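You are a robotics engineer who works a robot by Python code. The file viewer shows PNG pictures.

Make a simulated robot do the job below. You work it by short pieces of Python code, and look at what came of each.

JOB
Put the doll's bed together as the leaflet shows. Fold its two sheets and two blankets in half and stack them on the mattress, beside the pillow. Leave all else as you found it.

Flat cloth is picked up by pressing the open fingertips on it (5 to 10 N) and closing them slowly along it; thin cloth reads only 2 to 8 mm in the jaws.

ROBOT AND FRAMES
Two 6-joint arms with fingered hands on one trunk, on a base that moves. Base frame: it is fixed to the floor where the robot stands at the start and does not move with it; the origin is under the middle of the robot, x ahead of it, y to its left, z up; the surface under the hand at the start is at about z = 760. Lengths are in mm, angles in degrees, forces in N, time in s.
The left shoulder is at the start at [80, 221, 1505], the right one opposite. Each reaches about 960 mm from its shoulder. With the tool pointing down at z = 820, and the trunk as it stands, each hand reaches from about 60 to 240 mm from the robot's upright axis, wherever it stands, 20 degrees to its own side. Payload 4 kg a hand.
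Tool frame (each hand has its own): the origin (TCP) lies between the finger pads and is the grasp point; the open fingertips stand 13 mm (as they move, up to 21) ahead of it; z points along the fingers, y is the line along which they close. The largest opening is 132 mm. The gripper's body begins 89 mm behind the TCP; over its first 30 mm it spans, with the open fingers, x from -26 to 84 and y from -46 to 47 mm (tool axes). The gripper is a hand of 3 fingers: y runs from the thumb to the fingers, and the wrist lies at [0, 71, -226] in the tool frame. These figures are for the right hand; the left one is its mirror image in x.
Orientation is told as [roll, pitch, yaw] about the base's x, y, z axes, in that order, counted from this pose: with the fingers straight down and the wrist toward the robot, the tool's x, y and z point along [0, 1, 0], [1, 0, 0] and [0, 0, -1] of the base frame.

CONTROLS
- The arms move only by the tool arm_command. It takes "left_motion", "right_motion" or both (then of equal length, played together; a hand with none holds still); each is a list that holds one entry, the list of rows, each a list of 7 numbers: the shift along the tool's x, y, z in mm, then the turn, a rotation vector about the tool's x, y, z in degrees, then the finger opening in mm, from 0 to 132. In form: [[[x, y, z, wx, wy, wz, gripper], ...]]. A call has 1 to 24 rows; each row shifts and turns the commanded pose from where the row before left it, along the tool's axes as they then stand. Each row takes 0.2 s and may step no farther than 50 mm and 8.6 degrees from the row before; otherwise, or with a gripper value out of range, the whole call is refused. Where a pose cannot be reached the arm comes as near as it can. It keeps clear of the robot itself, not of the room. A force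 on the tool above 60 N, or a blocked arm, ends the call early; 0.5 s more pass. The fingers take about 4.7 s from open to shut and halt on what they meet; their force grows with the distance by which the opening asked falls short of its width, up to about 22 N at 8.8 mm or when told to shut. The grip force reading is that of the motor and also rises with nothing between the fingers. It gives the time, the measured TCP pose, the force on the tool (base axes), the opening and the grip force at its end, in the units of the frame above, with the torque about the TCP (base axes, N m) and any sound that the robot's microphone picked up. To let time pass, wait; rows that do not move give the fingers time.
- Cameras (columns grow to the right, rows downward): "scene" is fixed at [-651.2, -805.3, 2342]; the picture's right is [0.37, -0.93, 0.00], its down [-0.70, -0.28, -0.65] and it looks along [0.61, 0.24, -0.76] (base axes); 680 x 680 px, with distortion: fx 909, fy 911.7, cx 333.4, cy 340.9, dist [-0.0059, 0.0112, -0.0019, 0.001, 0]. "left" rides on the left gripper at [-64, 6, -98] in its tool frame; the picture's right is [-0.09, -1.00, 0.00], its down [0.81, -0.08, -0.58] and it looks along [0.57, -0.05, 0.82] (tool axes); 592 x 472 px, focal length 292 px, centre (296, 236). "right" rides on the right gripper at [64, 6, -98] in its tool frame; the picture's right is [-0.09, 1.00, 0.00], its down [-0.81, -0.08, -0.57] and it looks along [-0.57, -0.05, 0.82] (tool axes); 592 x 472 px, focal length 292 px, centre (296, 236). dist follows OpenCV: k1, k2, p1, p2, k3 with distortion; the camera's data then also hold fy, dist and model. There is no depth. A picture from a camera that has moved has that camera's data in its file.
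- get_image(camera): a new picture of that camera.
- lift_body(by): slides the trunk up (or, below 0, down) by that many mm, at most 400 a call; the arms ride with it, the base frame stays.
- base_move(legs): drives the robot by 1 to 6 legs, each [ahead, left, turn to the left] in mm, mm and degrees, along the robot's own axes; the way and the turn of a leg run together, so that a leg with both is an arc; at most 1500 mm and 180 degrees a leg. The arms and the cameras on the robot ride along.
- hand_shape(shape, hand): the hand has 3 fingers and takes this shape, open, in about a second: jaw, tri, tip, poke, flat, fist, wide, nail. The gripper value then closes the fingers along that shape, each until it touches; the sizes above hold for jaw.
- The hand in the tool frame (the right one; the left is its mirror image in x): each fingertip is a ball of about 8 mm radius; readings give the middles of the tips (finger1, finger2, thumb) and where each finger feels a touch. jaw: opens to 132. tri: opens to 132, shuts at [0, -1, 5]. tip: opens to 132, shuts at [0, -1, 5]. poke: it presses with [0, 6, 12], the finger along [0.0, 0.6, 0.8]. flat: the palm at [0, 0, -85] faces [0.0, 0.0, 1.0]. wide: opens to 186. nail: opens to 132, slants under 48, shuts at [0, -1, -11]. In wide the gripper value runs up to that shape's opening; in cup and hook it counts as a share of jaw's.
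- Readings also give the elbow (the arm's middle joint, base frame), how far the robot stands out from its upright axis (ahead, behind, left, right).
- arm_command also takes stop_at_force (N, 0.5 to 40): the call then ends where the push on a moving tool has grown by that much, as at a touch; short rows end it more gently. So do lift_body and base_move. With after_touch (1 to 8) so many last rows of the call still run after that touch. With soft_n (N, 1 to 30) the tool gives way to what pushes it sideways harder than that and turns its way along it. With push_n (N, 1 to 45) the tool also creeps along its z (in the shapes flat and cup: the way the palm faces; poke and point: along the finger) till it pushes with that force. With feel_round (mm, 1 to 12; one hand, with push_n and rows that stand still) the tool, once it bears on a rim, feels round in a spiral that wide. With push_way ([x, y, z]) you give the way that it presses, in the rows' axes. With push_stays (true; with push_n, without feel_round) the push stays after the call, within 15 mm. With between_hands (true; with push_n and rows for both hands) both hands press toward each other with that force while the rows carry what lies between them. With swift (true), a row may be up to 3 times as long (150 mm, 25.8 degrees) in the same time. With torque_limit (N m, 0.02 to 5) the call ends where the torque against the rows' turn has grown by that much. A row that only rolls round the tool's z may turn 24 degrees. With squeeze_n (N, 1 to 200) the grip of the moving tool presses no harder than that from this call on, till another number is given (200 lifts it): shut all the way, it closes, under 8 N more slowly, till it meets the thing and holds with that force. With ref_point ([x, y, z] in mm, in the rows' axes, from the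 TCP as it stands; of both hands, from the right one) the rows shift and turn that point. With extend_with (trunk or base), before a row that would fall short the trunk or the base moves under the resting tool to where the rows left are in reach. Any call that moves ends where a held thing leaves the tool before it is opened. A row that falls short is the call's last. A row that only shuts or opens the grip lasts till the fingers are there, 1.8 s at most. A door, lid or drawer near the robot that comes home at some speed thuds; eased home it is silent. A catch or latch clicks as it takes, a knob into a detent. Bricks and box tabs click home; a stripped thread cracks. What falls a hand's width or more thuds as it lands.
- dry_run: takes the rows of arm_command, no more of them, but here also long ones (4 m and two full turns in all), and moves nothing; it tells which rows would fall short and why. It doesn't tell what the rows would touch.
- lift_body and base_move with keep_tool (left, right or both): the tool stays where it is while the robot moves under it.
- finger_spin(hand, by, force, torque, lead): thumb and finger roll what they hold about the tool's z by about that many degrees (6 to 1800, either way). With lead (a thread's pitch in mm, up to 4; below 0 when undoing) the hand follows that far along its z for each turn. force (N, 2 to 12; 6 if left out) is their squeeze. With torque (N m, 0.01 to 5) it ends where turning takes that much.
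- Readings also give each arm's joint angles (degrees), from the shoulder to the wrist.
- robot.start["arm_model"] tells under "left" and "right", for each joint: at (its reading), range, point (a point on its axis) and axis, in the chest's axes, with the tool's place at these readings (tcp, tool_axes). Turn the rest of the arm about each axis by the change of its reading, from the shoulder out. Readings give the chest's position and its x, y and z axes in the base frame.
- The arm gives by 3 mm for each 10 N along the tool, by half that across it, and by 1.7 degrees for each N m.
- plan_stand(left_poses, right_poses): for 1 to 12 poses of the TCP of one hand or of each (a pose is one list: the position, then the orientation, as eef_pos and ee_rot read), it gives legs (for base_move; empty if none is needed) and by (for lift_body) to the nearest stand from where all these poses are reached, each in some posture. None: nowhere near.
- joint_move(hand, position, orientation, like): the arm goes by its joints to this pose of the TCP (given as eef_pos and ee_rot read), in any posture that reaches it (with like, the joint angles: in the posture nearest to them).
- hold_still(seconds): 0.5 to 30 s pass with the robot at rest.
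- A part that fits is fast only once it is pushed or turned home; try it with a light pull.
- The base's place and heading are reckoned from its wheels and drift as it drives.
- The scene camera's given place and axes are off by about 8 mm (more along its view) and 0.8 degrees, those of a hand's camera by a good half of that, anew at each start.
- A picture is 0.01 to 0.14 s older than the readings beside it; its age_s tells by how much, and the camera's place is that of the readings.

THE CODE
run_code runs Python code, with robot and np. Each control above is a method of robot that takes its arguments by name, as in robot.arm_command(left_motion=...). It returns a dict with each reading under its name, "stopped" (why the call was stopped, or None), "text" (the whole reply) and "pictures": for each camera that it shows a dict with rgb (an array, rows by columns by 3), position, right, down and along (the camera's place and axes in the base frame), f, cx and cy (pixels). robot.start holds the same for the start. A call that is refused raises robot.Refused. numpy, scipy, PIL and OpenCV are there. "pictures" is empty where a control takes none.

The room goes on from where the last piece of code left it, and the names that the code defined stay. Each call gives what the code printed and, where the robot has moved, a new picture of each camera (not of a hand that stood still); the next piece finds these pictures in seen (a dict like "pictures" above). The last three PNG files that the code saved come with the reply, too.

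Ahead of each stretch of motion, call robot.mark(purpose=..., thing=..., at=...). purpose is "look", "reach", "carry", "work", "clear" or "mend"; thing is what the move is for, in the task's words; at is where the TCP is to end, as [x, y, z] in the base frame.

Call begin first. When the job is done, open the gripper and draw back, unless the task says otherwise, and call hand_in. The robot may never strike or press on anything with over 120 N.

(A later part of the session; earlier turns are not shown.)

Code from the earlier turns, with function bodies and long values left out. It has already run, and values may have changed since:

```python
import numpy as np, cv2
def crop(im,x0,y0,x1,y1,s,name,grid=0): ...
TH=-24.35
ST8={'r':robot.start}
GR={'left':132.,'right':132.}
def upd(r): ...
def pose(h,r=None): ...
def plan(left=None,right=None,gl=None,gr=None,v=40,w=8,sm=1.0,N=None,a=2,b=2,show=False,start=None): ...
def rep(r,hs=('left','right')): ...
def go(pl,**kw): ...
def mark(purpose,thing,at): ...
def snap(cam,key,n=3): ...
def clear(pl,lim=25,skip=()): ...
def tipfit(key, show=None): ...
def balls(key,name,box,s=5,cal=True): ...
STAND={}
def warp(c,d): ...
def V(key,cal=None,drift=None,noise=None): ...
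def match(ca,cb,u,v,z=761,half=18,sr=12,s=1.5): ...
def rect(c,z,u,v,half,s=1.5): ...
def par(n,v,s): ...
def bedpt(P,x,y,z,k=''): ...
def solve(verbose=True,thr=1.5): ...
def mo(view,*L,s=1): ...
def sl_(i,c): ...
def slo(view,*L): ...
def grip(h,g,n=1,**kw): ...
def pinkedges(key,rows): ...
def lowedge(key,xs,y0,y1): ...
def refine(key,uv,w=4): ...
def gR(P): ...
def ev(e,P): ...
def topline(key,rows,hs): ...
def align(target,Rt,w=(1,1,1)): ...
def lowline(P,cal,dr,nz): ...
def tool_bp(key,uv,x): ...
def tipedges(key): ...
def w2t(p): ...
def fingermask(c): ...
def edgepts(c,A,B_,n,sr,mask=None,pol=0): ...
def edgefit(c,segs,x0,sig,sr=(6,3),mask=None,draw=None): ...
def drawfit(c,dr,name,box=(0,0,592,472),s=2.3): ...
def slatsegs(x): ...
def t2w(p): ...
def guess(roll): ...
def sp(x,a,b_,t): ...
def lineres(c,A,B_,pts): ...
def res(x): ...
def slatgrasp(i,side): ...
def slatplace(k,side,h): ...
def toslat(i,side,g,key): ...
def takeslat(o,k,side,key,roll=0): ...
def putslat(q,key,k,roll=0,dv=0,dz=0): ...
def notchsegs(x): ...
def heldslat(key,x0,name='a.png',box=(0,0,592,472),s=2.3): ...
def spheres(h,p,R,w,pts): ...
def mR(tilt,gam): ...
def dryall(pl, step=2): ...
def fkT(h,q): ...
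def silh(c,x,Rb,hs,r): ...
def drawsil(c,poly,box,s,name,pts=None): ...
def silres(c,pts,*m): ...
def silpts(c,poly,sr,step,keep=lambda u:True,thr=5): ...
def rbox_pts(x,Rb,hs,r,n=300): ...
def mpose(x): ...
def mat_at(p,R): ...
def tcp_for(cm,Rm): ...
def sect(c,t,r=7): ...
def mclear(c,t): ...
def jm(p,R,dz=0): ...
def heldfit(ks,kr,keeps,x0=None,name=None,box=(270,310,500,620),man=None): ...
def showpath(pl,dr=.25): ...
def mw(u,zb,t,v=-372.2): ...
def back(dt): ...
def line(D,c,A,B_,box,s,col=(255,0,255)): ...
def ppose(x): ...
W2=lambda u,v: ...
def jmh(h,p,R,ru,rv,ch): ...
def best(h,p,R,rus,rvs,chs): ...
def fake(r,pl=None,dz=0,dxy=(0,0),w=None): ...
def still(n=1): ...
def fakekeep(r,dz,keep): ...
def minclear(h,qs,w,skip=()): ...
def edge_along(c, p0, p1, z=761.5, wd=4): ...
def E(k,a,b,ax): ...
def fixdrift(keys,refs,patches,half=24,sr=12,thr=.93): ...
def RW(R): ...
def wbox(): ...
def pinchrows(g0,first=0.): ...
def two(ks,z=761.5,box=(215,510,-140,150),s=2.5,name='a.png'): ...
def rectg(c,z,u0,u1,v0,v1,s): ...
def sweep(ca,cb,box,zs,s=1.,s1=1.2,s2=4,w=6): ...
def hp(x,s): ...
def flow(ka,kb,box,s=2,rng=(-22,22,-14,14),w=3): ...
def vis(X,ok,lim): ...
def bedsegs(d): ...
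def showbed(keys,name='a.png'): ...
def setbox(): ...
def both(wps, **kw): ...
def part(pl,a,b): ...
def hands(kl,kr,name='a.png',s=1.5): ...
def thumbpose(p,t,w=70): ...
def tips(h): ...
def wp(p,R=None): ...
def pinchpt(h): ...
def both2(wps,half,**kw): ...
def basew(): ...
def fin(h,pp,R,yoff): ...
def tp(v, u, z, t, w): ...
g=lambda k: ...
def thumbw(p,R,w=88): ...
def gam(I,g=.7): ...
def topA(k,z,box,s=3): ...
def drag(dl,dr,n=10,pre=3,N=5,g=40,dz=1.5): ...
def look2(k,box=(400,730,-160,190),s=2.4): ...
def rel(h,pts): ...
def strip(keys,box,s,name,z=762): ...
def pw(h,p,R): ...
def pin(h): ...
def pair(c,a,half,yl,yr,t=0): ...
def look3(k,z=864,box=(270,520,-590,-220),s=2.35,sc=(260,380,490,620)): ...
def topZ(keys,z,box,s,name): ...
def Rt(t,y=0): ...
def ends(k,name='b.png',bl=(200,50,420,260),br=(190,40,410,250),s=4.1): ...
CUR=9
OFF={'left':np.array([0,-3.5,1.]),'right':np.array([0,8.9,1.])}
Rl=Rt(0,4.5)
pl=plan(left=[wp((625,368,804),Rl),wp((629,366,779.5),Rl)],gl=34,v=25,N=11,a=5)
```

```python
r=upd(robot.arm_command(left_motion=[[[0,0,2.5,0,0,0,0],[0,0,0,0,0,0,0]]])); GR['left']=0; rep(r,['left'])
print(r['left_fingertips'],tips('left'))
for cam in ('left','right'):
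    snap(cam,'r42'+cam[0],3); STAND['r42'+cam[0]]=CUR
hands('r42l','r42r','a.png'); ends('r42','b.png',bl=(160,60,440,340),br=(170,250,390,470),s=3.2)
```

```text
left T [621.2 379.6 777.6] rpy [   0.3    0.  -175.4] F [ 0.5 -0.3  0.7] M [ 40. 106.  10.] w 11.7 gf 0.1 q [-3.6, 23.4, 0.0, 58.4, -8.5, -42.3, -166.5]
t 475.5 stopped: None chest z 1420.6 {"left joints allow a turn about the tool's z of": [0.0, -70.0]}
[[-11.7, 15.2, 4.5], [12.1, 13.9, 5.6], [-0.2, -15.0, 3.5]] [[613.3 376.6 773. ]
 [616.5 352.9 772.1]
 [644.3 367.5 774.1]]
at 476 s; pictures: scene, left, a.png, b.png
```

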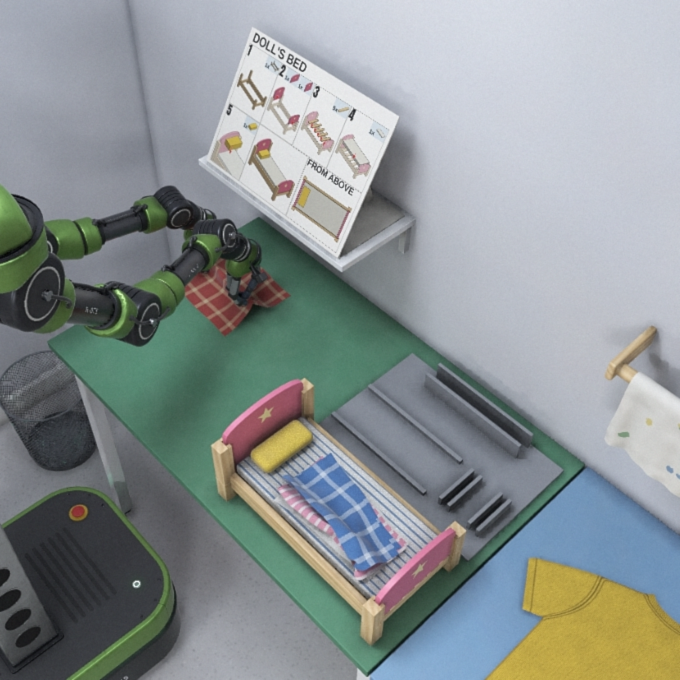

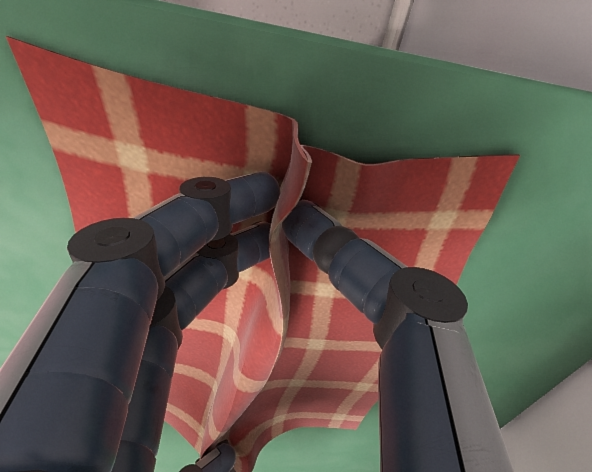

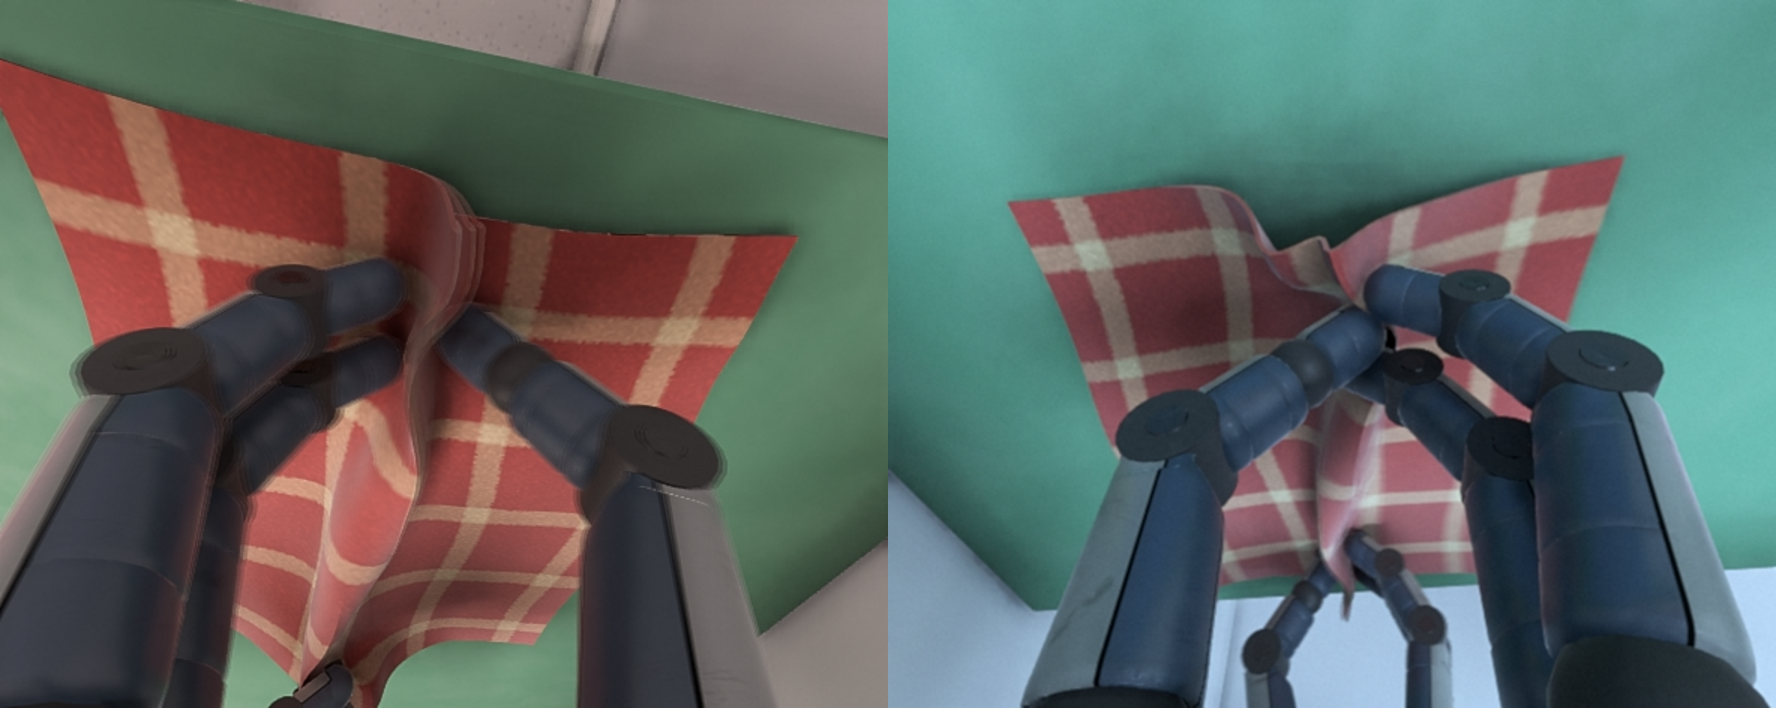

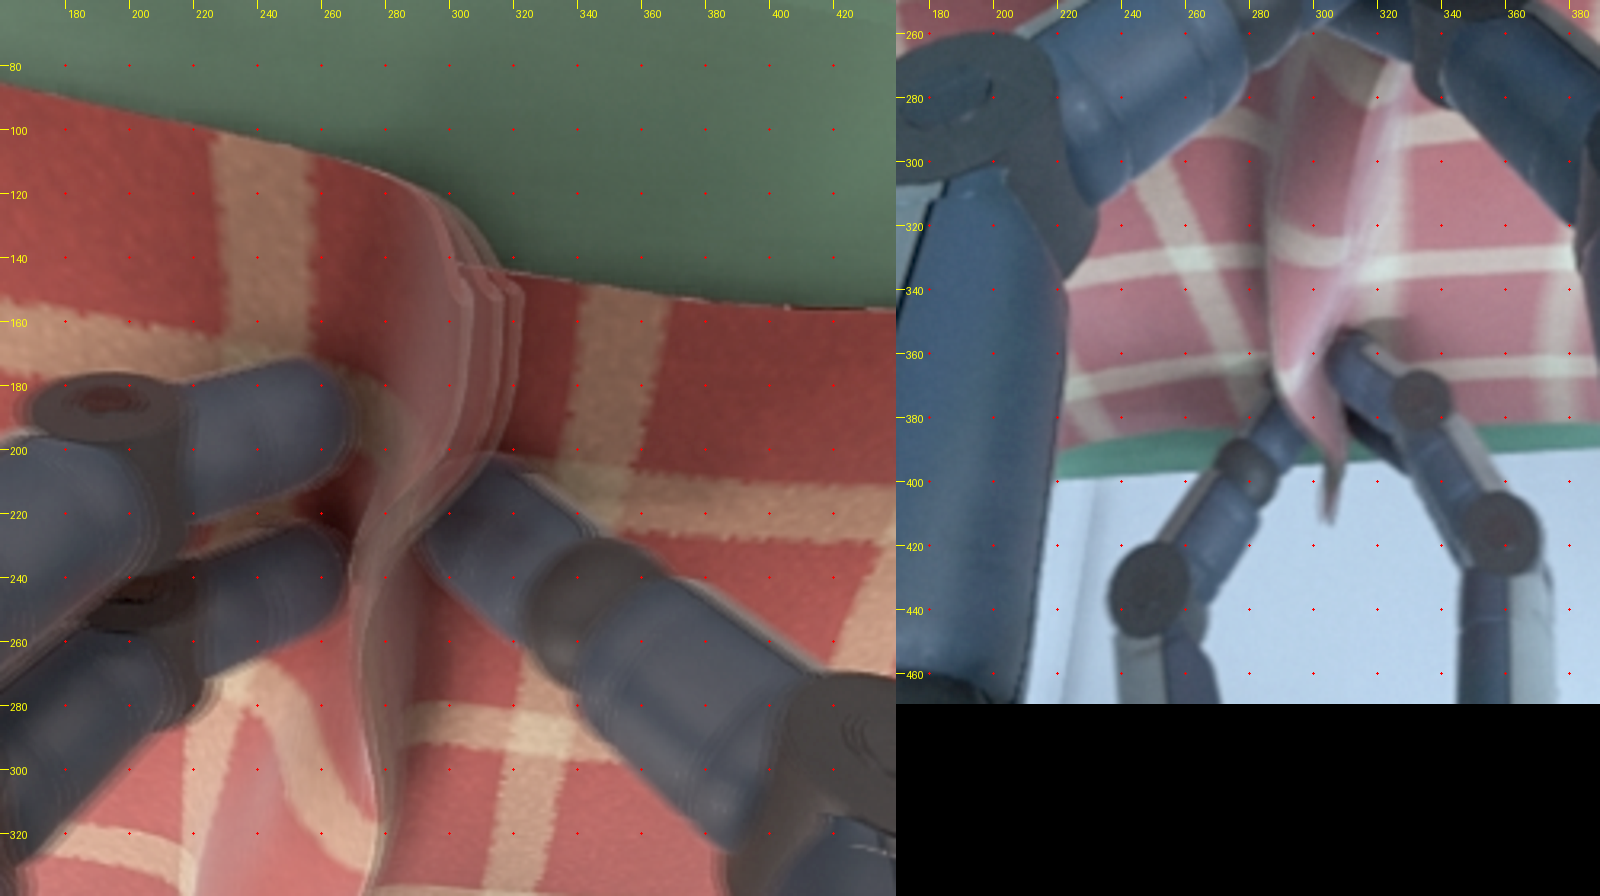

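```python
r=grip('left',0,2)
OFF['left']=pinchpt('left'); OFF['left'][2]=1; print(OFF, tips('left'), pin('left'), pin('right'))
for cam in ('left','right'):
    snap(cam,'r43'+cam[0],3); STAND['r43'+cam[0]]=CUR
hands('r43l','r43r','a.png'); ends('r43','b.png',bl=(160,60,440,340),br=(170,250,390,470),s=3.2)
```

```text
left T [621.3 379.5 777.6] rpy [   0.3    0.  -175.4] F [ 0.5 -0.9  0.4] M [ 85. 104.  30.] w 0.0 gf 22.4 q [-3.6, 23.4, 0.0, 58.4, -8.5, -42.3, -166.4]
t 476.9 stopped: None chest z 1420.6 {'left_mean force': [0.18, -0.63, 0.46], 'right_mean force': [0.29, 0.0, -1.08], "left joints allow a turn about the tool's z of": [0.0, -70.0]}
[[[-11.6, 6.8, 6.8], [11.7, 4.5, 6.4], [0.3, -9.3, 4.7]]]
{'left': array([ 0. , -1.8,  1. ]), 'right': array([0. , 8.9, 1. ])} [[621.7 377.  770.7]
 [625.8 354.  771.3]
 [638.7 366.5 772.9]] [631.2 366.2 776.6] [610.  192.8 806.8]
at 477 s; pictures: scene, a.png, b.png
```

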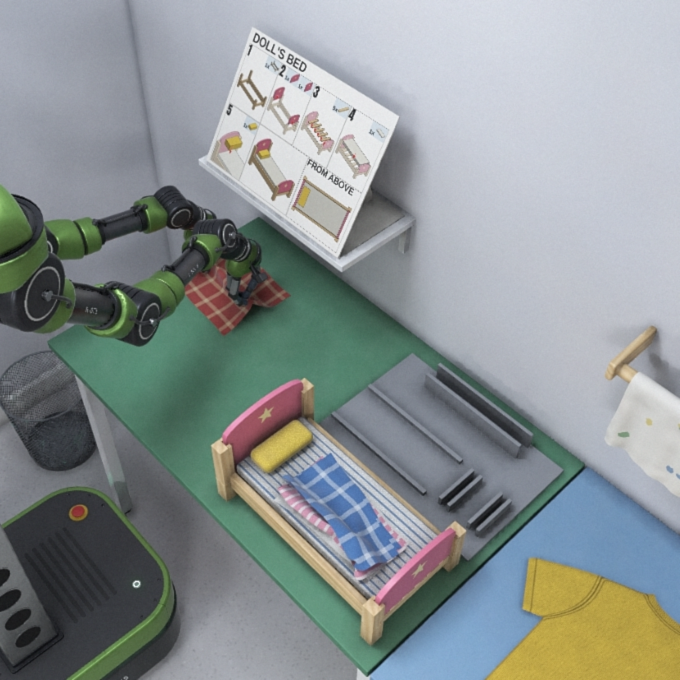

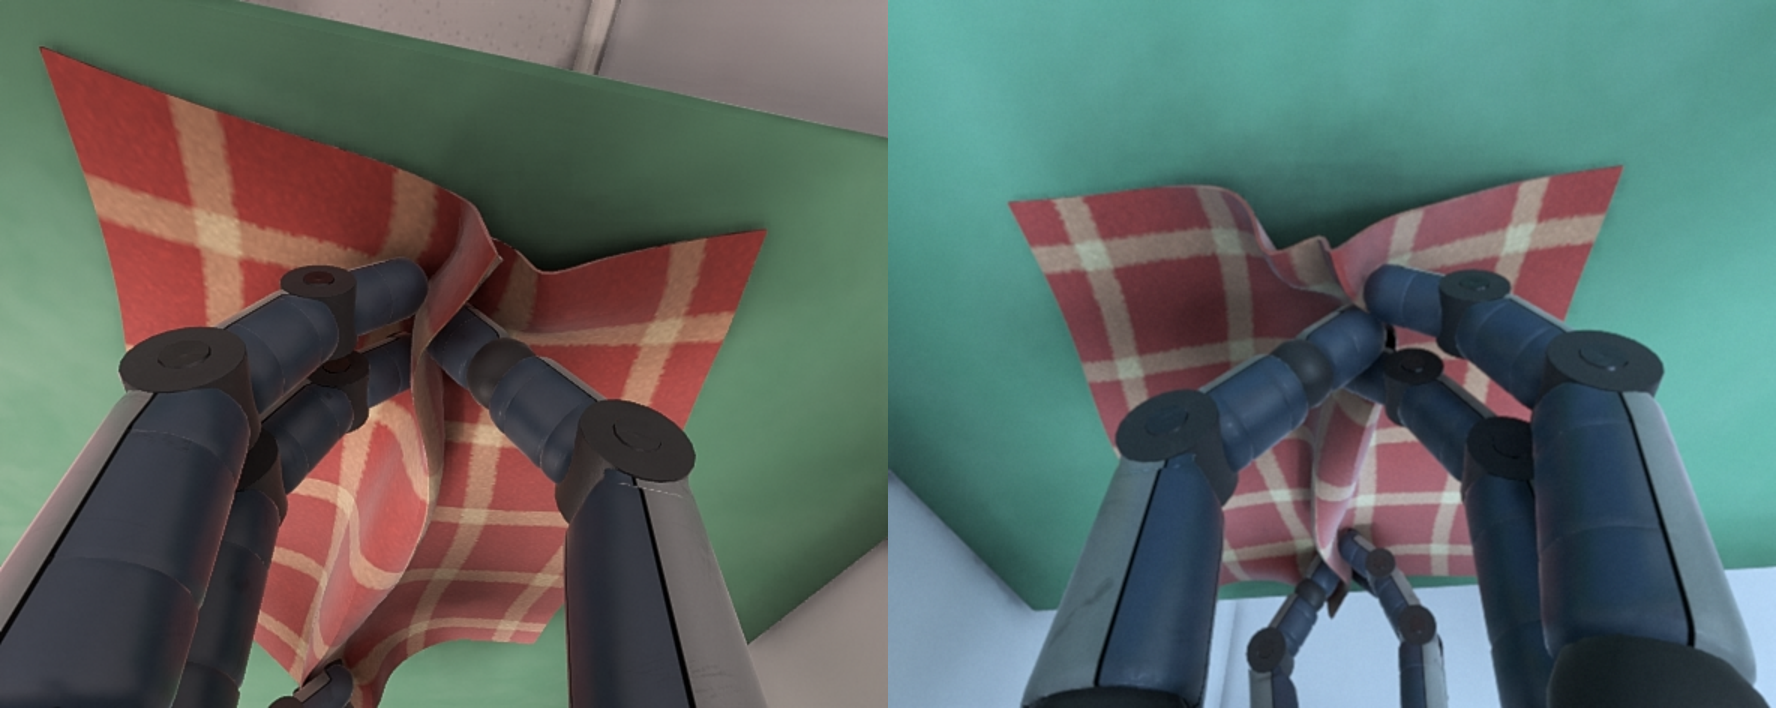

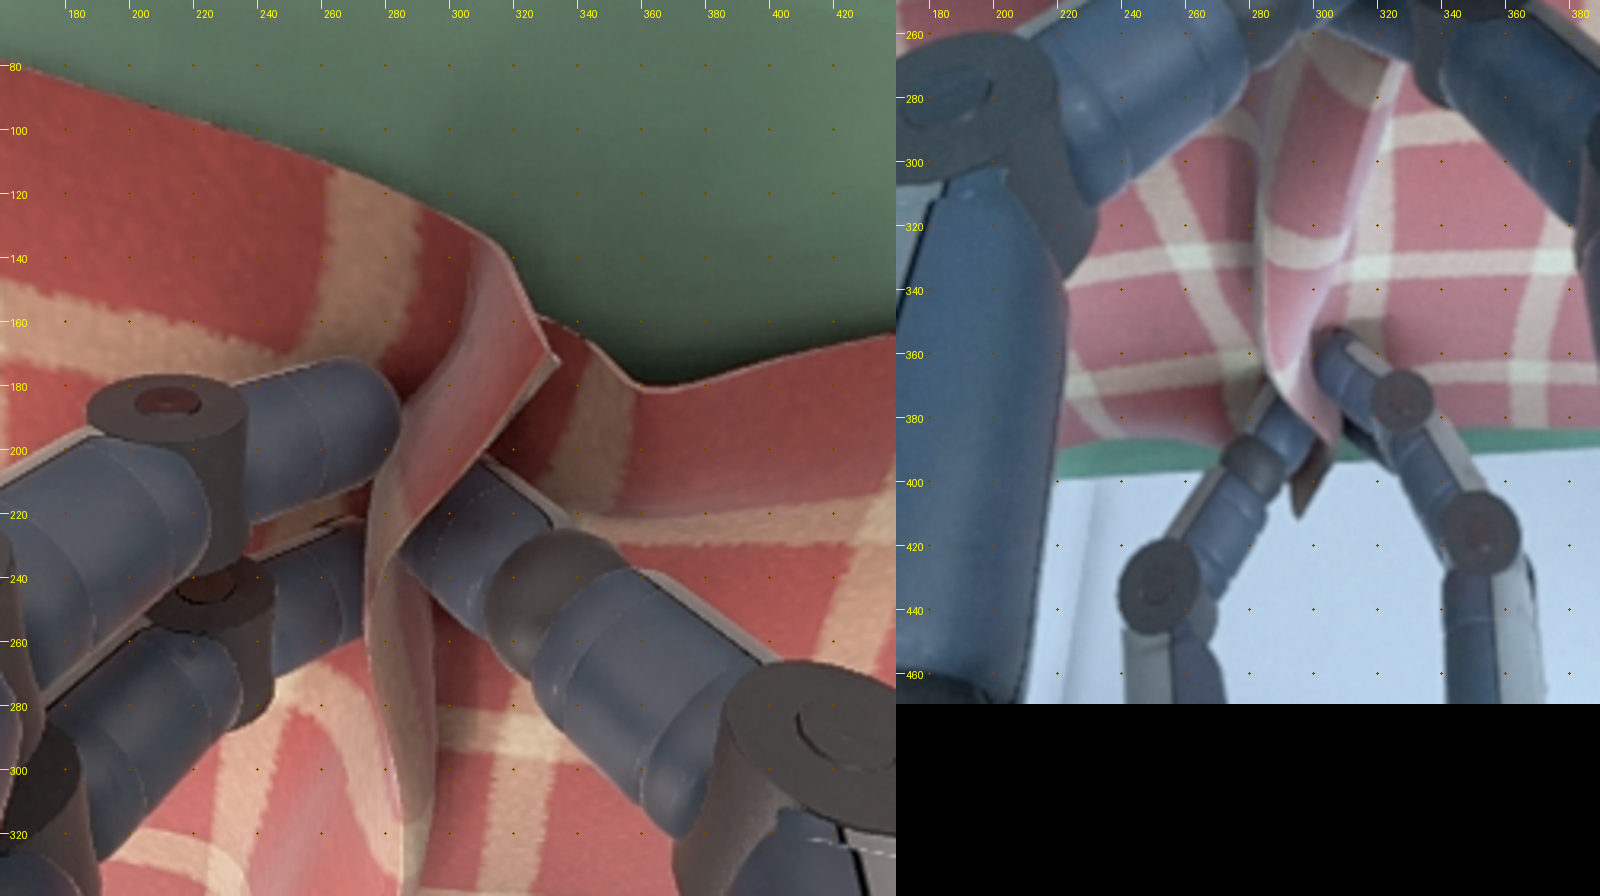

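```python
def pr(c,a,half,yl,yr,t=0,dl=-12):
    L,Rr=pair(c,a,half,yl,yr,t)
    return (L[0]+np.array([0,0,dl]),L[1]),Rr
W=[pr((613,276,824),-6,85.5,4.5,0,0,-20),pr((592,271,865),-4,85.5,4.5,0,0,-13),pr((545,262,945),-1.5,85.5,4.5,0),pr((455,250,1020),0,85.5,4.5,0)]
pl=plan(left=[w[0] for w in W],right=[w[1] for w in W],v=70,N=24,a=5,b=4); clear(pl,40)
r0=ST8['r']
for back,dz in ((-106,100),(-130,100),(-106,150),(-150,60),(-60,150)):
    print('--',back,dz)
    f=fake(r0,pl,dz=dz,dxy=(back,-654))
    W2=[pr((290,-404,1075),0,85.5,4.5,0,0),pr((290,-404,1025),0,85.5,4.5,0,-5),pr((345,-404,965),0,85.5,4.5,0,-18),pr((405,-404,905),0,85.5,4.5,0,-32)]
    p2=plan(left=[w[0] for w in W2],right=[w[1] for w in W2],v=60,N=24,start=f)
    print([np.round(t[0]).tolist() for t in p2['left']['tr'][::6]]); print([np.round(t[0]).tolist() for t in p2['right']['tr'][::6]])
```

```text
left N 24 step 15.2 0.0 ikerr 0.3 margins [ 96.  69.  21. 153.  25.   4.] dq 4.0 qend [ -11.    3.  126.  -11.  -90. -167.]
right N 24 step 13.9 0.2 ikerr 0.3 margins [ 77.  79.  32. 143.  23.  15.] dq 4.0 qend [ -30.   13.  115.  -18.  -92. -157.]
left clearance {'table': (6, 'finger', 0), 'shelf': (39, 'flange', 9)}
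right clearance {'table': (36, 'finger', 0), 'shelf': (31, 'flange', 7)}
arm to arm (50, 'wrist', 'wrist', 20)
-- -106 100
left N 24 step 48.6 6.4 ikerr 162.3 margins [ 34.  58.  23. 125.  26.   7.] dq 16.0 qend [ -58.   57.   27.   -6.  -80. -115.]
right N 24 step 47.9 6.3 ikerr 223.5 margins [ 46.  59.   2. 129.  10.   0.] dq 27.0 qend [  44.   65.    4.    6.  -63. -172.]
[[-5.0, 23.0, 60.0, -9.0, -43.0, -165.0], [-35.0, 17.0, 85.0, -26.0, -71.0, -138.0], [-62.0, 38.0, 69.0, -36.0, -89.0, -118.0], [-72.0, 64.0, 27.0, -30.0, -83.0, -102.0]]
[[-24.0, 31.0, 52.0, -20.0, -48.0, -148.0], [1.0, 5.0, 105.0, 1.0, -71.0, -172.0], [41.0, 11.0, 116.0, 25.0, -95.0, -172.0], [59.0, 33.0, 88.0, 28.0, -102.0, -172.0]]
-- -130 100
left N 24 step 48.6 6.4 ikerr 162.3 margins [ 34.  58.  23. 125.  26.   7.] dq 16.0 qend [ -58.   57.   27.   -6.  -80. -115.]
right N 24 step 47.9 6.3 ikerr 223.5 margins [ 46.  59.   2. 129.  10.   0.] dq 27.0 qend [  44.   65.    4.    6.  -63. -172.]
[[-5.0, 23.0, 60.0, -9.0, -43.0, -165.0], [-35.0, 17.0, 85.0, -26.0, -71.0, -138.0], [-62.0, 38.0, 69.0, -36.0, -89.0, -118.0], [-72.0, 64.0, 27.0, -30.0, -83.0, -102.0]]
[[-24.0, 31.0, 52.0, -20.0, -48.0, -148.0], [1.0, 5.0, 105.0, 1.0, -71.0, -172.0], [41.0, 11.0, 116.0, 25.0, -95.0, -172.0], [59.0, 33.0, 88.0, 28.0, -102.0, -172.0]]
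-- -106 150
left N 24 step 48.6 6.4 ikerr 162.3 margins [ 34.  58.  23. 125.  26.   7.] dq 16.0 qend [ -58.   57.   27.   -6.  -80. -115.]
right N 24 step 47.9 6.3 ikerr 223.5 margins [ 46.  59.   2. 129.  10.   0.] dq 27.0 qend [  44.   65.    4.    6.  -63. -172.]
[[-5.0, 23.0, 60.0, -9.0, -43.0, -165.0], [-35.0, 17.0, 85.0, -26.0, -71.0, -138.0], [-62.0, 38.0, 69.0, -36.0, -89.0, -118.0], [-72.0, 64.0, 27.0, -30.0, -83.0, -102.0]]
[[-24.0, 31.0, 52.0, -20.0, -48.0, -148.0], [1.0, 5.0, 105.0, 1.0, -71.0, -172.0], [41.0, 11.0, 116.0, 25.0, -95.0, -172.0], [59.0, 33.0, 88.0, 28.0, -102.0, -172.0]]
-- -150 60
left N 24 step 48.6 6.4 ikerr 162.3 margins [ 34.  58.  23. 125.  26.   7.] dq 16.0 qend [ -58.   57.   27.   -6.  -80. -115.]
right N 24 step 47.9 6.3 ikerr 223.5 margins [ 46.  59.   2. 129.  10.   0.] dq 27.0 qend [  44.   65.    4.    6.  -63. -172.]
[[-5.0, 23.0, 60.0, -9.0, -43.0, -165.0], [-35.0, 17.0, 85.0, -26.0, -71.0, -138.0], [-62.0, 38.0, 69.0, -36.0, -89.0, -118.0], [-72.0, 64.0, 27.0, -30.0, -83.0, -102.0]]
[[-24.0, 31.0, 52.0, -20.0, -48.0, -148.0], [1.0, 5.0, 105.0, 1.0, -71.0, -172.0], [41.0, 11.0, 116.0, 25.0, -95.0, -172.0], [59.0, 33.0, 88.0, 28.0, -102.0, -172.0]]
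-- -60 150
left N 24 step 48.6 6.4 ikerr 162.3 margins [ 34.  58.  23. 125.  26.   7.] dq 16.0 qend [ -58.   57.   27.   -6.  -80. -115.]
right N 24 step 47.9 6.3 ikerr 223.5 margins [ 46.  59.   2. 129.  10.   0.] dq 27.0 qend [  44.   65.    4.    6.  -63. -172.]
[[-5.0, 23.0, 60.0, -9.0, -43.0, -165.0], [-35.0, 17.0, 85.0, -26.0, -71.0, -138.0], [-62.0, 38.0, 69.0, -36.0, -89.0, -118.0], [-72.0, 64.0, 27.0, -30.0, -83.0, -102.0]]
[[-24.0, 31.0, 52.0, -20.0, -48.0, -148.0], [1.0, 5.0, 105.0, 1.0, -71.0, -172.0], [41.0, 11.0, 116.0, 25.0, -95.0, -172.0], [59.0, 33.0, 88.0, 28.0, -102.0, -172.0]]
at 477 s; pictures: none, as the robot has not moved
```

```python
r0=ST8['r']
def trial(f,fn):
    keep=ST8['r']; ST8['r']=f
    try: return fn()
    finally: ST8['r']=keep
W=[pr((613,276,824),-6,85.5,4.5,0,0,-20),pr((592,271,865),-4,85.5,4.5,0,0,-13),pr((550,262,935),-1.5,85.5,4.5,0),pr((485,250,1000),0,85.5,4.5,0)]
pl=plan(left=[w[0] for w in W],right=[w[1] for w in W],v=70,N=24,a=5,b=4); clear(pl,40)
for back,dz in ((-106,120),(-150,120),(-195,120)):
    print('--',back,dz)
    f=fake(r0,pl,dz=dz,dxy=(back,-654))
    def fn():
        print(pin('left'),pin('right'),basew())
        W2=[pr((290,-404,1060),0,85.5,4.5,0,0),pr((292,-404,1025),0,85.5,4.5,0,-5),pr((345,-404,965),0,85.5,4.5,0,-18),pr((405,-404,905),0,85.5,4.5,0,-32)]
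        p2=plan(left=[w[0] for w in W2],right=[w[1] for w in W2],v=60,N=24)
        print([np.round(t[0]).tolist() for t in p2['left']['tr'][::6]]); print([np.round(t[0]).tolist() for t in p2['right']['tr'][::6]]); clear(p2,40)
    trial(f,fn)
```

```text
left N 24 step 13.4 0.0 ikerr 0.3 margins [ 97.  72.  28. 154.  29.   4.] dq 4.0 qend [ -10.    6.  119.  -10.  -86. -167.]
right N 24 step 12.0 0.2 ikerr 0.3 margins [ 79.  81.  38. 143.  28.  15.] dq 4.0 qend [ -28.   15.  109.  -17.  -87. -157.]
left clearance {'table': (6, 'finger', 0), 'shelf': (39, 'flange', 10)}
right clearance {'table': (36, 'finger', 0), 'shelf': (31, 'flange', 8)}
arm to arm (50, 'wrist', 'wrist', 19)
-- -106 120
[ 377.6 -318.3 1108. ] [ 377.6 -489.3 1120. ] [-43.9 187.2   0. ]
left N 24 step 14.7 2.1 ikerr 0.3 margins [ 95.  61.  26. 153.  29.   4.] dq 7.0 qend [  -6.   27.   52.   -2.  -72. -168.]
right N 24 step 14.8 2.1 ikerr 0.3 margins [ 75.  71.  27. 146.  28.  14.] dq 10.0 qend [ -21.   41.   29.   -3.  -62. -158.]
[[-10.0, 5.0, 119.0, -10.0, -86.0, -167.0], [-12.0, -5.0, 121.0, -11.0, -80.0, -164.0], [-10.0, -1.0, 107.0, -8.0, -78.0, -165.0], [-7.0, 13.0, 80.0, -4.0, -77.0, -167.0]]
[[-29.0, 15.0, 109.0, -17.0, -87.0, -157.0], [-32.0, 6.0, 111.0, -18.0, -84.0, -153.0], [-29.0, 8.0, 98.0, -13.0, -81.0, -153.0], [-24.0, 22.0, 69.0, -6.0, -76.0, -156.0]]
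left clearance {'mattress': (23, 'finger', 23)}
right clearance {'mattress': (29, 'finger', 23)}
arm to arm (50, 'wrist', 'wrist', 0)
-- -150 120
[ 333.6 -318.2 1108. ] [ 333.6 -489.2 1120. ] [-43.9 187.2   0. ]
left N 24 step 12.9 1.9 ikerr 0.3 margins [ 97.  67.  28. 154.  30.   4.] dq 9.0 qend [  -5.   40.   30.   -2.  -62. -168.]
right N 24 step 13.0 1.9 ikerr 31.8 margins [ 78.  68.   0. 147.  28.  13.] dq 29.0 qend [ -20.   56.    2.   -3.  -50. -159.]
[[-10.0, 6.0, 119.0, -10.0, -85.0, -167.0], [-10.0, 1.0, 113.0, -9.0, -79.0, -165.0], [-8.0, 7.0, 96.0, -6.0, -77.0, -166.0], [-6.0, 22.0, 68.0, -3.0, -74.0, -168.0]]
[[-29.0, 15.0, 109.0, -17.0, -87.0, -157.0], [-29.0, 10.0, 104.0, -16.0, -81.0, -154.0], [-26.0, 16.0, 86.0, -11.0, -78.0, -155.0], [-22.0, 32.0, 53.0, -6.0, -70.0, -158.0]]
left clearance {'mattress': (23, 'finger', 23)}
right clearance {'mattress': (29, 'finger', 23)}
arm to arm (50, 'wrist', 'wrist', 0)
-- -195 120
[ 288.6 -318.1 1108. ] [ 288.6 -489.1 1120. ] [-43.9 187.2   0. ]
left N 24 step 12.8 1.8 ikerr 32.7 margins [ 97.  63.   0. 154.  30.   3.] dq 27.0 qend [  -5.   55.    2.   -2.  -49. -169.]
right N 24 step 12.9 1.8 ikerr 102.6 margins [ 79.  73.  14. 147.  28.  10.] dq 14.0 qend [ -19.   45.   27.   -2.  -64. -162.]
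[[-10.0, 6.0, 118.0, -10.0, -85.0, -167.0], [-9.0, 6.0, 106.0, -9.0, -78.0, -166.0], [-7.0, 15.0, 86.0, -6.0, -75.0, -167.0], [-6.0, 31.0, 52.0, -3.0, -68.0, -168.0]]
[[-28.0, 15.0, 108.0, -17.0, -87.0, -157.0], [-27.0, 15.0, 96.0, -15.0, -79.0, -156.0], [-24.0, 24.0, 74.0, -10.0, -74.0, -157.0], [-20.0, 46.0, 27.0, -6.0, -58.0, -158.0]]
left clearance {'mattress': (23, 'finger', 23)}
right clearance {'mattress': (29, 'finger', 23)}
arm to arm (50, 'wrist', 'wrist', 0)
at 477 s; pictures: none, as the robot has not moved
```

```python
W=[pr((613,276,824),-6,85.5,4.5,0,0,-21),pr((592,271,862),-4,85.5,4.5,0,0,-14),pr((570,266,902),-2.5,85.5,4.5,0)]
pl=plan(left=[w[0] for w in W],right=[w[1] for w in W],v=45,N=16,a=4,b=3); clear(pl,40)
d=[np.linalg.norm((a[0]+a[1]@OFF['left'])-(b[0]+b[1]@OFF['right'])) for a,b in zip(pl['left']['ps'],pl['right']['ps'])]
print(np.round(d,1)); print([round(a[0][2]-b[0][2]) for a,b in zip(pl['left']['ps'],pl['right']['ps'])])
assert max(d)<178.5
mark('carry','red blanket',(570,266,902))
r=go(pl)
print(pin('left'),pin('right'))
for cam in ('left','right','scene'):
    snap(cam,'r44'+cam[0],3); STAND['r44'+cam[0]]=CUR
hands('r44l','r44r','a.png'); ends('r44','b.png',bl=(160,60,440,340),br=(160,60,440,340),s=3.2); crop(V('r44s')['rgb'],130,160,330,360,5,'c.png')
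```

```text
left N 16 step 10.3 0.1 ikerr 0.3 margins [101.  79.  55. 155.  49.   4.] dq 3.0 qend [  -6.   13.   92.   -8.  -66. -168.]
right N 16 step 8.5 0.2 ikerr 0.3 margins [ 81.  88.  46. 143.  48.  18.] dq 3.0 qend [ -26.   22.   81.  -17.  -67. -154.]
left clearance {'table': (6, 'finger', 0), 'shelf': (37, 'flange', 12)}
right clearance {'table': (36, 'finger', 0), 'shelf': (30, 'flange', 11)}
arm to arm (50, 'wrist', 'wrist', 15)
[177.2 176.8 176.2 175.3 174.5 173.9 173.4 173.1 172.8 172.5 172.2 172.  171.8 171.6 171.5 171.4]
[-30, -29, -28, -27, -25, -24, -22, -21, -19, -18, -17, -15, -14, -13, -12, -12]
left T [564.4 364.9 890.3] rpy [  -0.4    0.  -175.4] F [ 0.7 -0.8 -0.9] M [134. 116.  20.] w 0.0 gf 22.1 q [-6.3, 13.1, 0.0, 92.1, -8.7, -66.0, -167.6]
right T [567.3 193.5 903.3] rpy [  -0.3   -0.3 -180. ] F [-0.3  0.4 -1.2] M [-70. -87. -20.] w 0.0 gf 22.2 q [-25.9, 22.1, 0.0, 81.4, -16.7, -67.2, -153.6]
t 480.5 stopped: None chest z 1420.6 {"left joints allow a turn about the tool's z of": [0.0, -100.0], "right joints allow a turn about the tool's z of": [110.0, -10.0]}
[574.3 351.6 889.3] [566.1 180.2 902.3]
at 481 s; pictures: scene, right, left, a.png, b.png, c.png
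```

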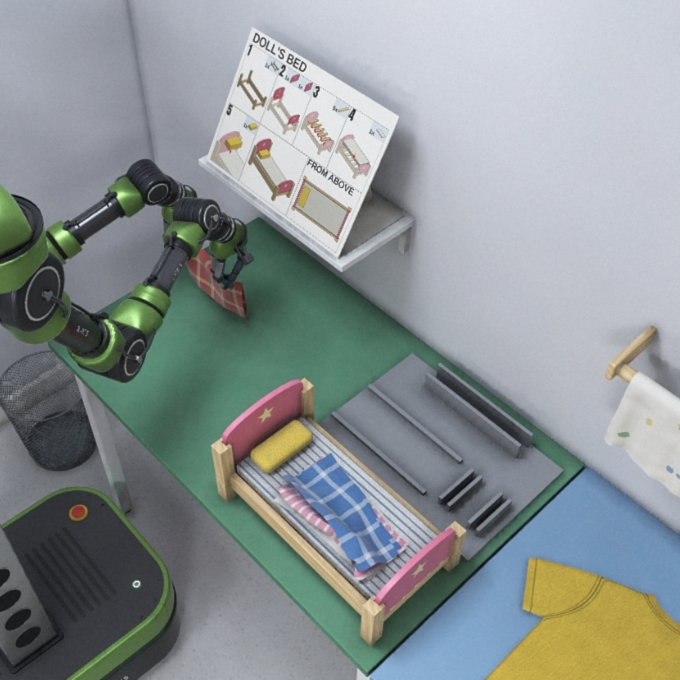

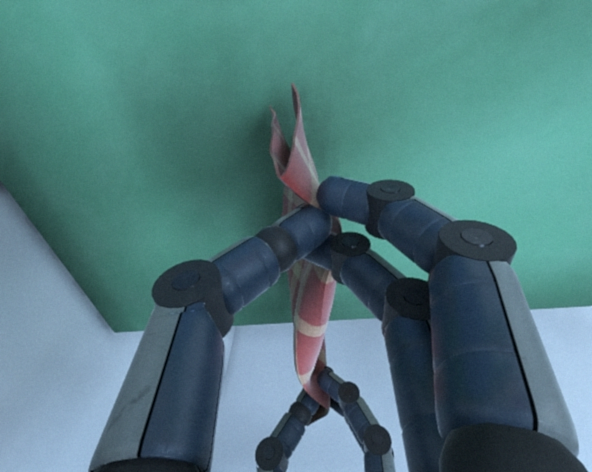

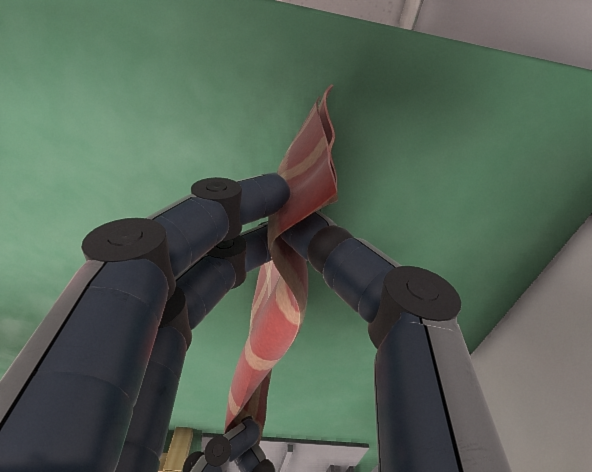

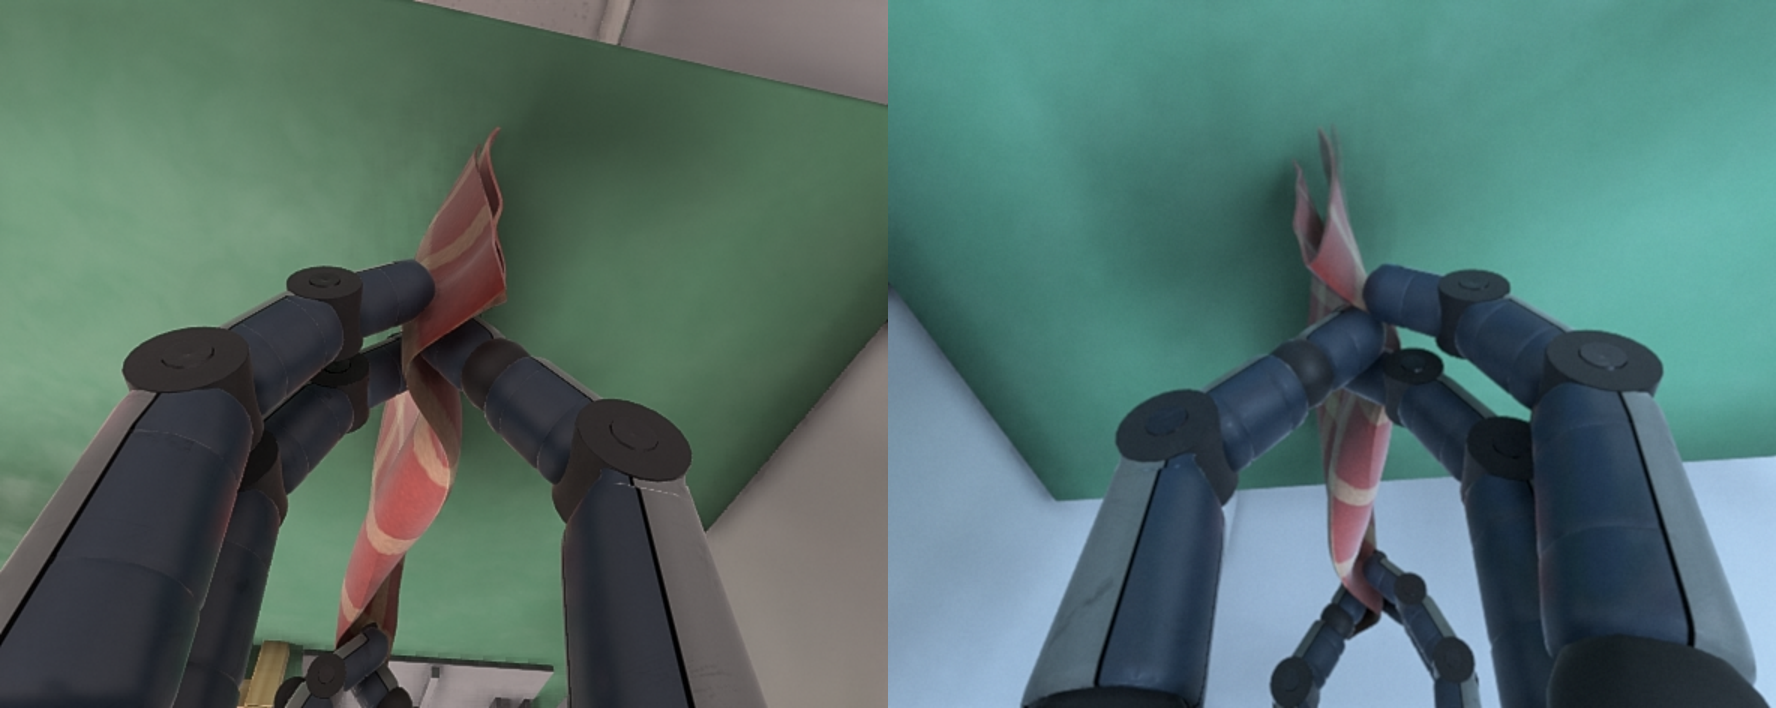

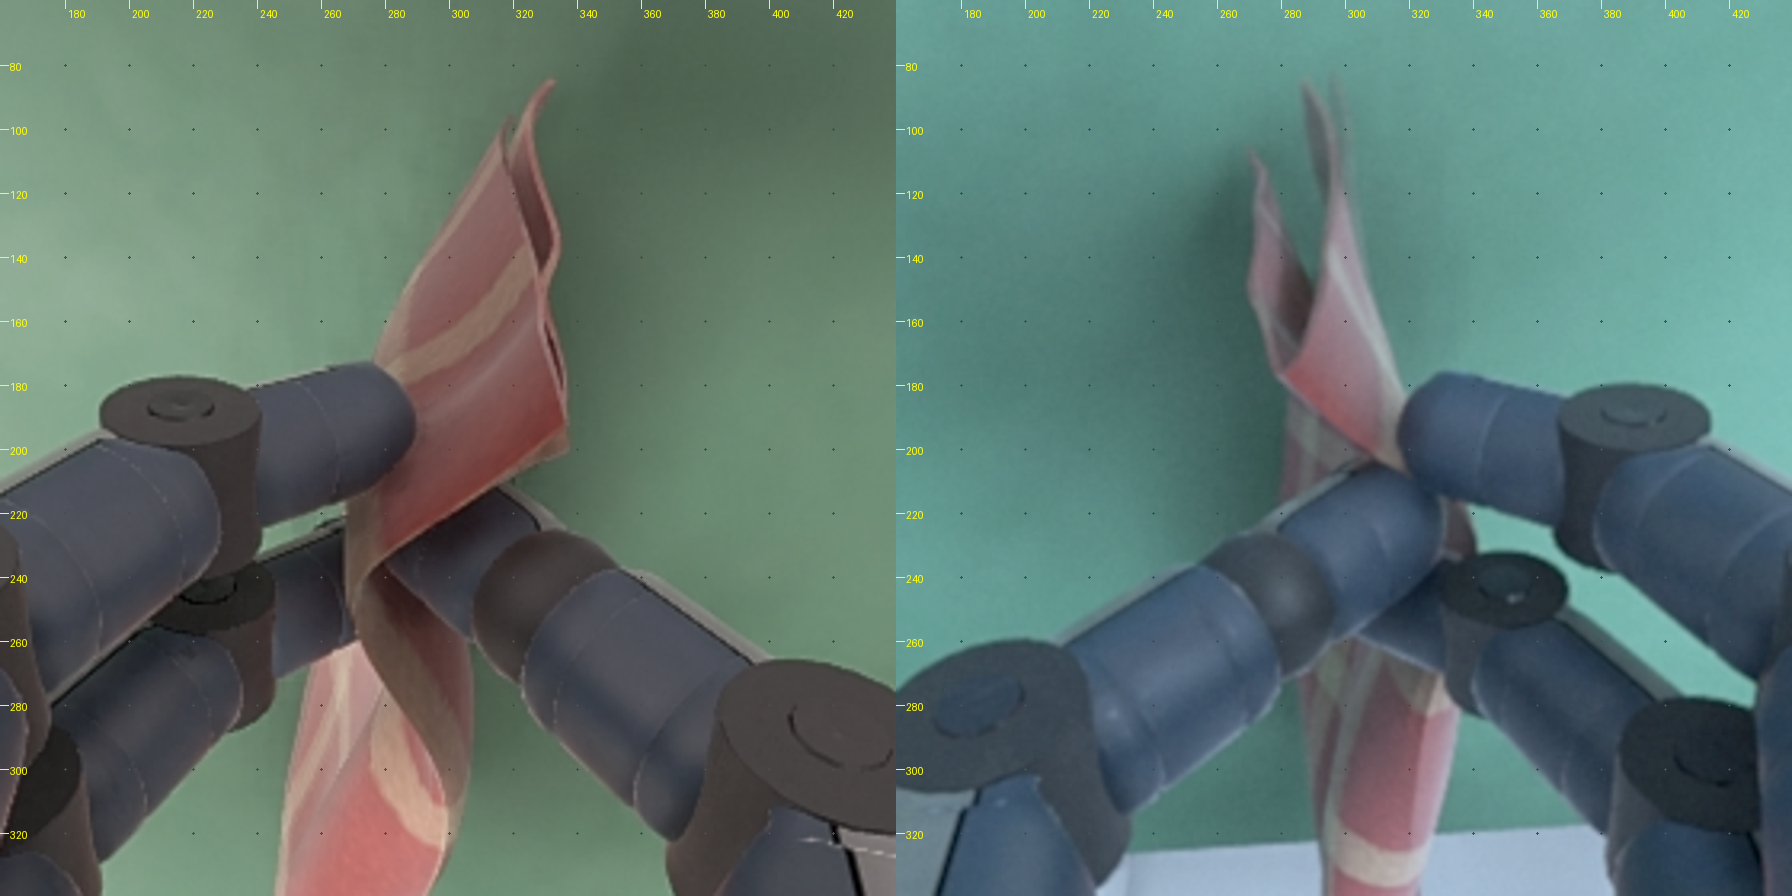

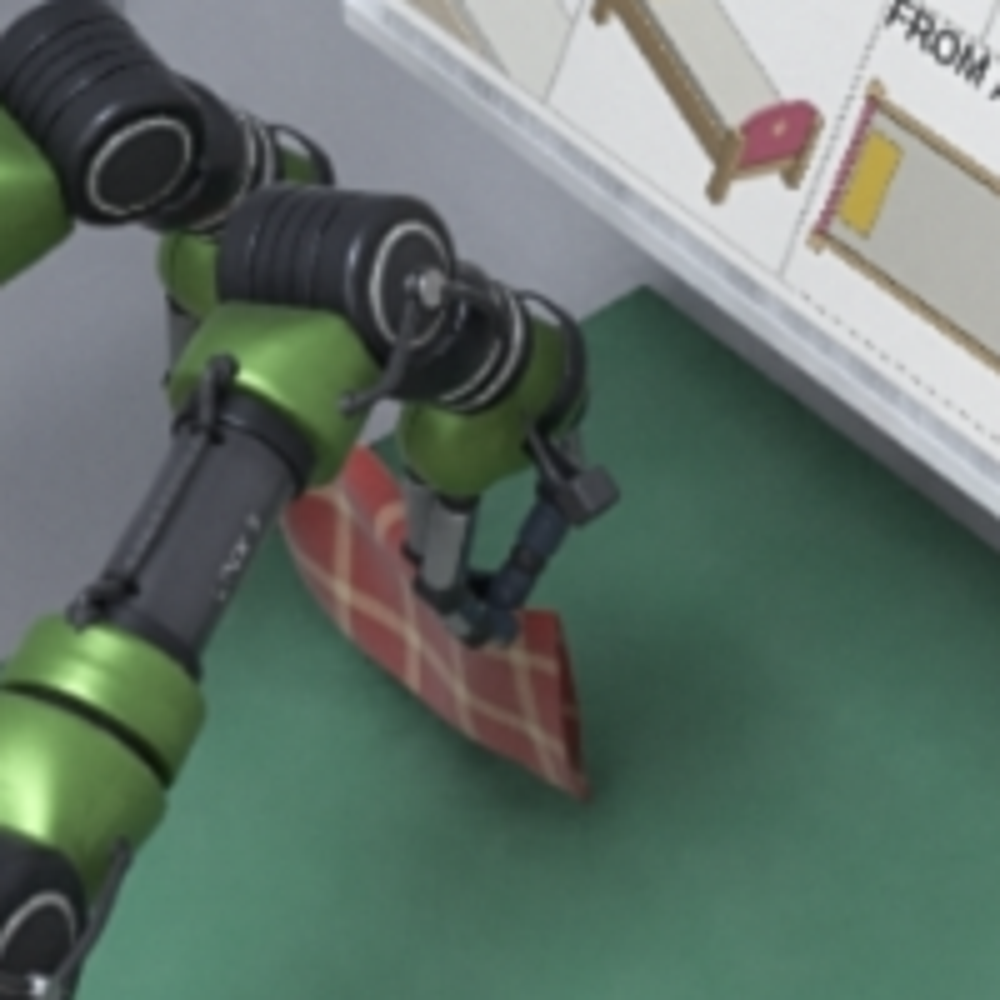

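```python
W=[pr((535,254,948),-1.2,85.5,4.5,0),pr((470,234,998),0,85.5,4.5,0)]
pl=plan(left=[w[0] for w in W],right=[w[1] for w in W],v=55,N=15,a=4,b=4); clear(pl,40)
d=[np.linalg.norm((a[0]+a[1]@OFF['left'])-(b[0]+b[1]@OFF['right'])) for a,b in zip(pl['left']['ps'],pl['right']['ps'])]
print(np.round(d,1)); assert max(d)<173.5
mark('carry','red blanket',(385,-404,1125))
r=go(pl)
r=upd(robot.lift_body(by=128)); rep(r)
print(pin('left'),pin('right'),basew(), r['robot x, y, heading'], TH)
for cam in ('left','right','scene'):
    snap(cam,'r45'+cam[0],3); STAND['r45'+cam[0]]=CUR
hands('r45l','r45r','a.png'); crop(V('r45s')['rgb'],60,100,320,360,4,'c.png')
```

```text
left N 15 step 13.3 0.1 ikerr 0.2 margins [ 94.  70.  27. 152.  29.   4.] dq 3.0 qend [ -13.    4.  120.  -12.  -86. -165.]
right N 15 step 12.8 0.1 ikerr 0.2 margins [ 80.  78.  35. 147.  27.  14.] dq 3.0 qend [ -27.   12.  112.  -17.  -88. -158.]
left clearance {'shelf': (39, 'flange', 0)}
right clearance {'shelf': (32, 'flange', 0)}
arm to arm (50, 'wrist', 'wrist', 2)
[172.2 172.1 172.  172.  171.9 171.8 171.7 171.6 171.6 171.5 171.5 171.5 171.4 171.4 171.4]
left T [459.2 332.8 987.5] rpy [   0.    -0.3 -175.4] F [ 1.2 -0.1 -0.6] M [ 25. 187.  10.] w 0.0 gf 21.7 q [-13.1, 4.0, 0.0, 121.0, -11.9, -86.8, -164.9]
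right T [470.9 161.7 998.8] rpy [   0.     0.5 -180. ] F [-0.5  0.4 -1. ] M [ -58. -114.  -20.] w 0.0 gf 21.9 q [-27.8, 11.6, 0.0, 113.1, -17.1, -87.4, -158.2]
t 485.2 stopped: None chest z 1420.6 {"left joints allow a turn about the tool's z of": [0.0, -60.0], "right joints allow a turn about the tool's z of": [60.0, -10.0]}
left T [ 458.9  332.3 1115. ] rpy [  -0.1   -0.3 -175.5] F [ 0.5 -0.4 -0.4] M [75. 78. 20.] w 0.0 gf 21.5 q [-13.2, 3.9, 0.0, 120.9, -11.9, -86.6, -164.8]
right T [ 470.6  162.2 1126. ] rpy [   0.     0.5 -180. ] F [ 0.1 -0.  -1.2] M [  4.  -9. -30.] w 0.0 gf 22.1 q [-27.9, 11.5, 0.0, 113.0, -17.2, -87.2, -158.1]
t 487.3 stopped: None chest z 1549.1 {}
[ 468.8  319.3 1114. ] [ 469.4  149.  1124.9] [-43.9 187.2   0. ] [35.1, 202.9, -25.3] -24.35
at 488 s; pictures: scene, right, left, a.png, c.png
```

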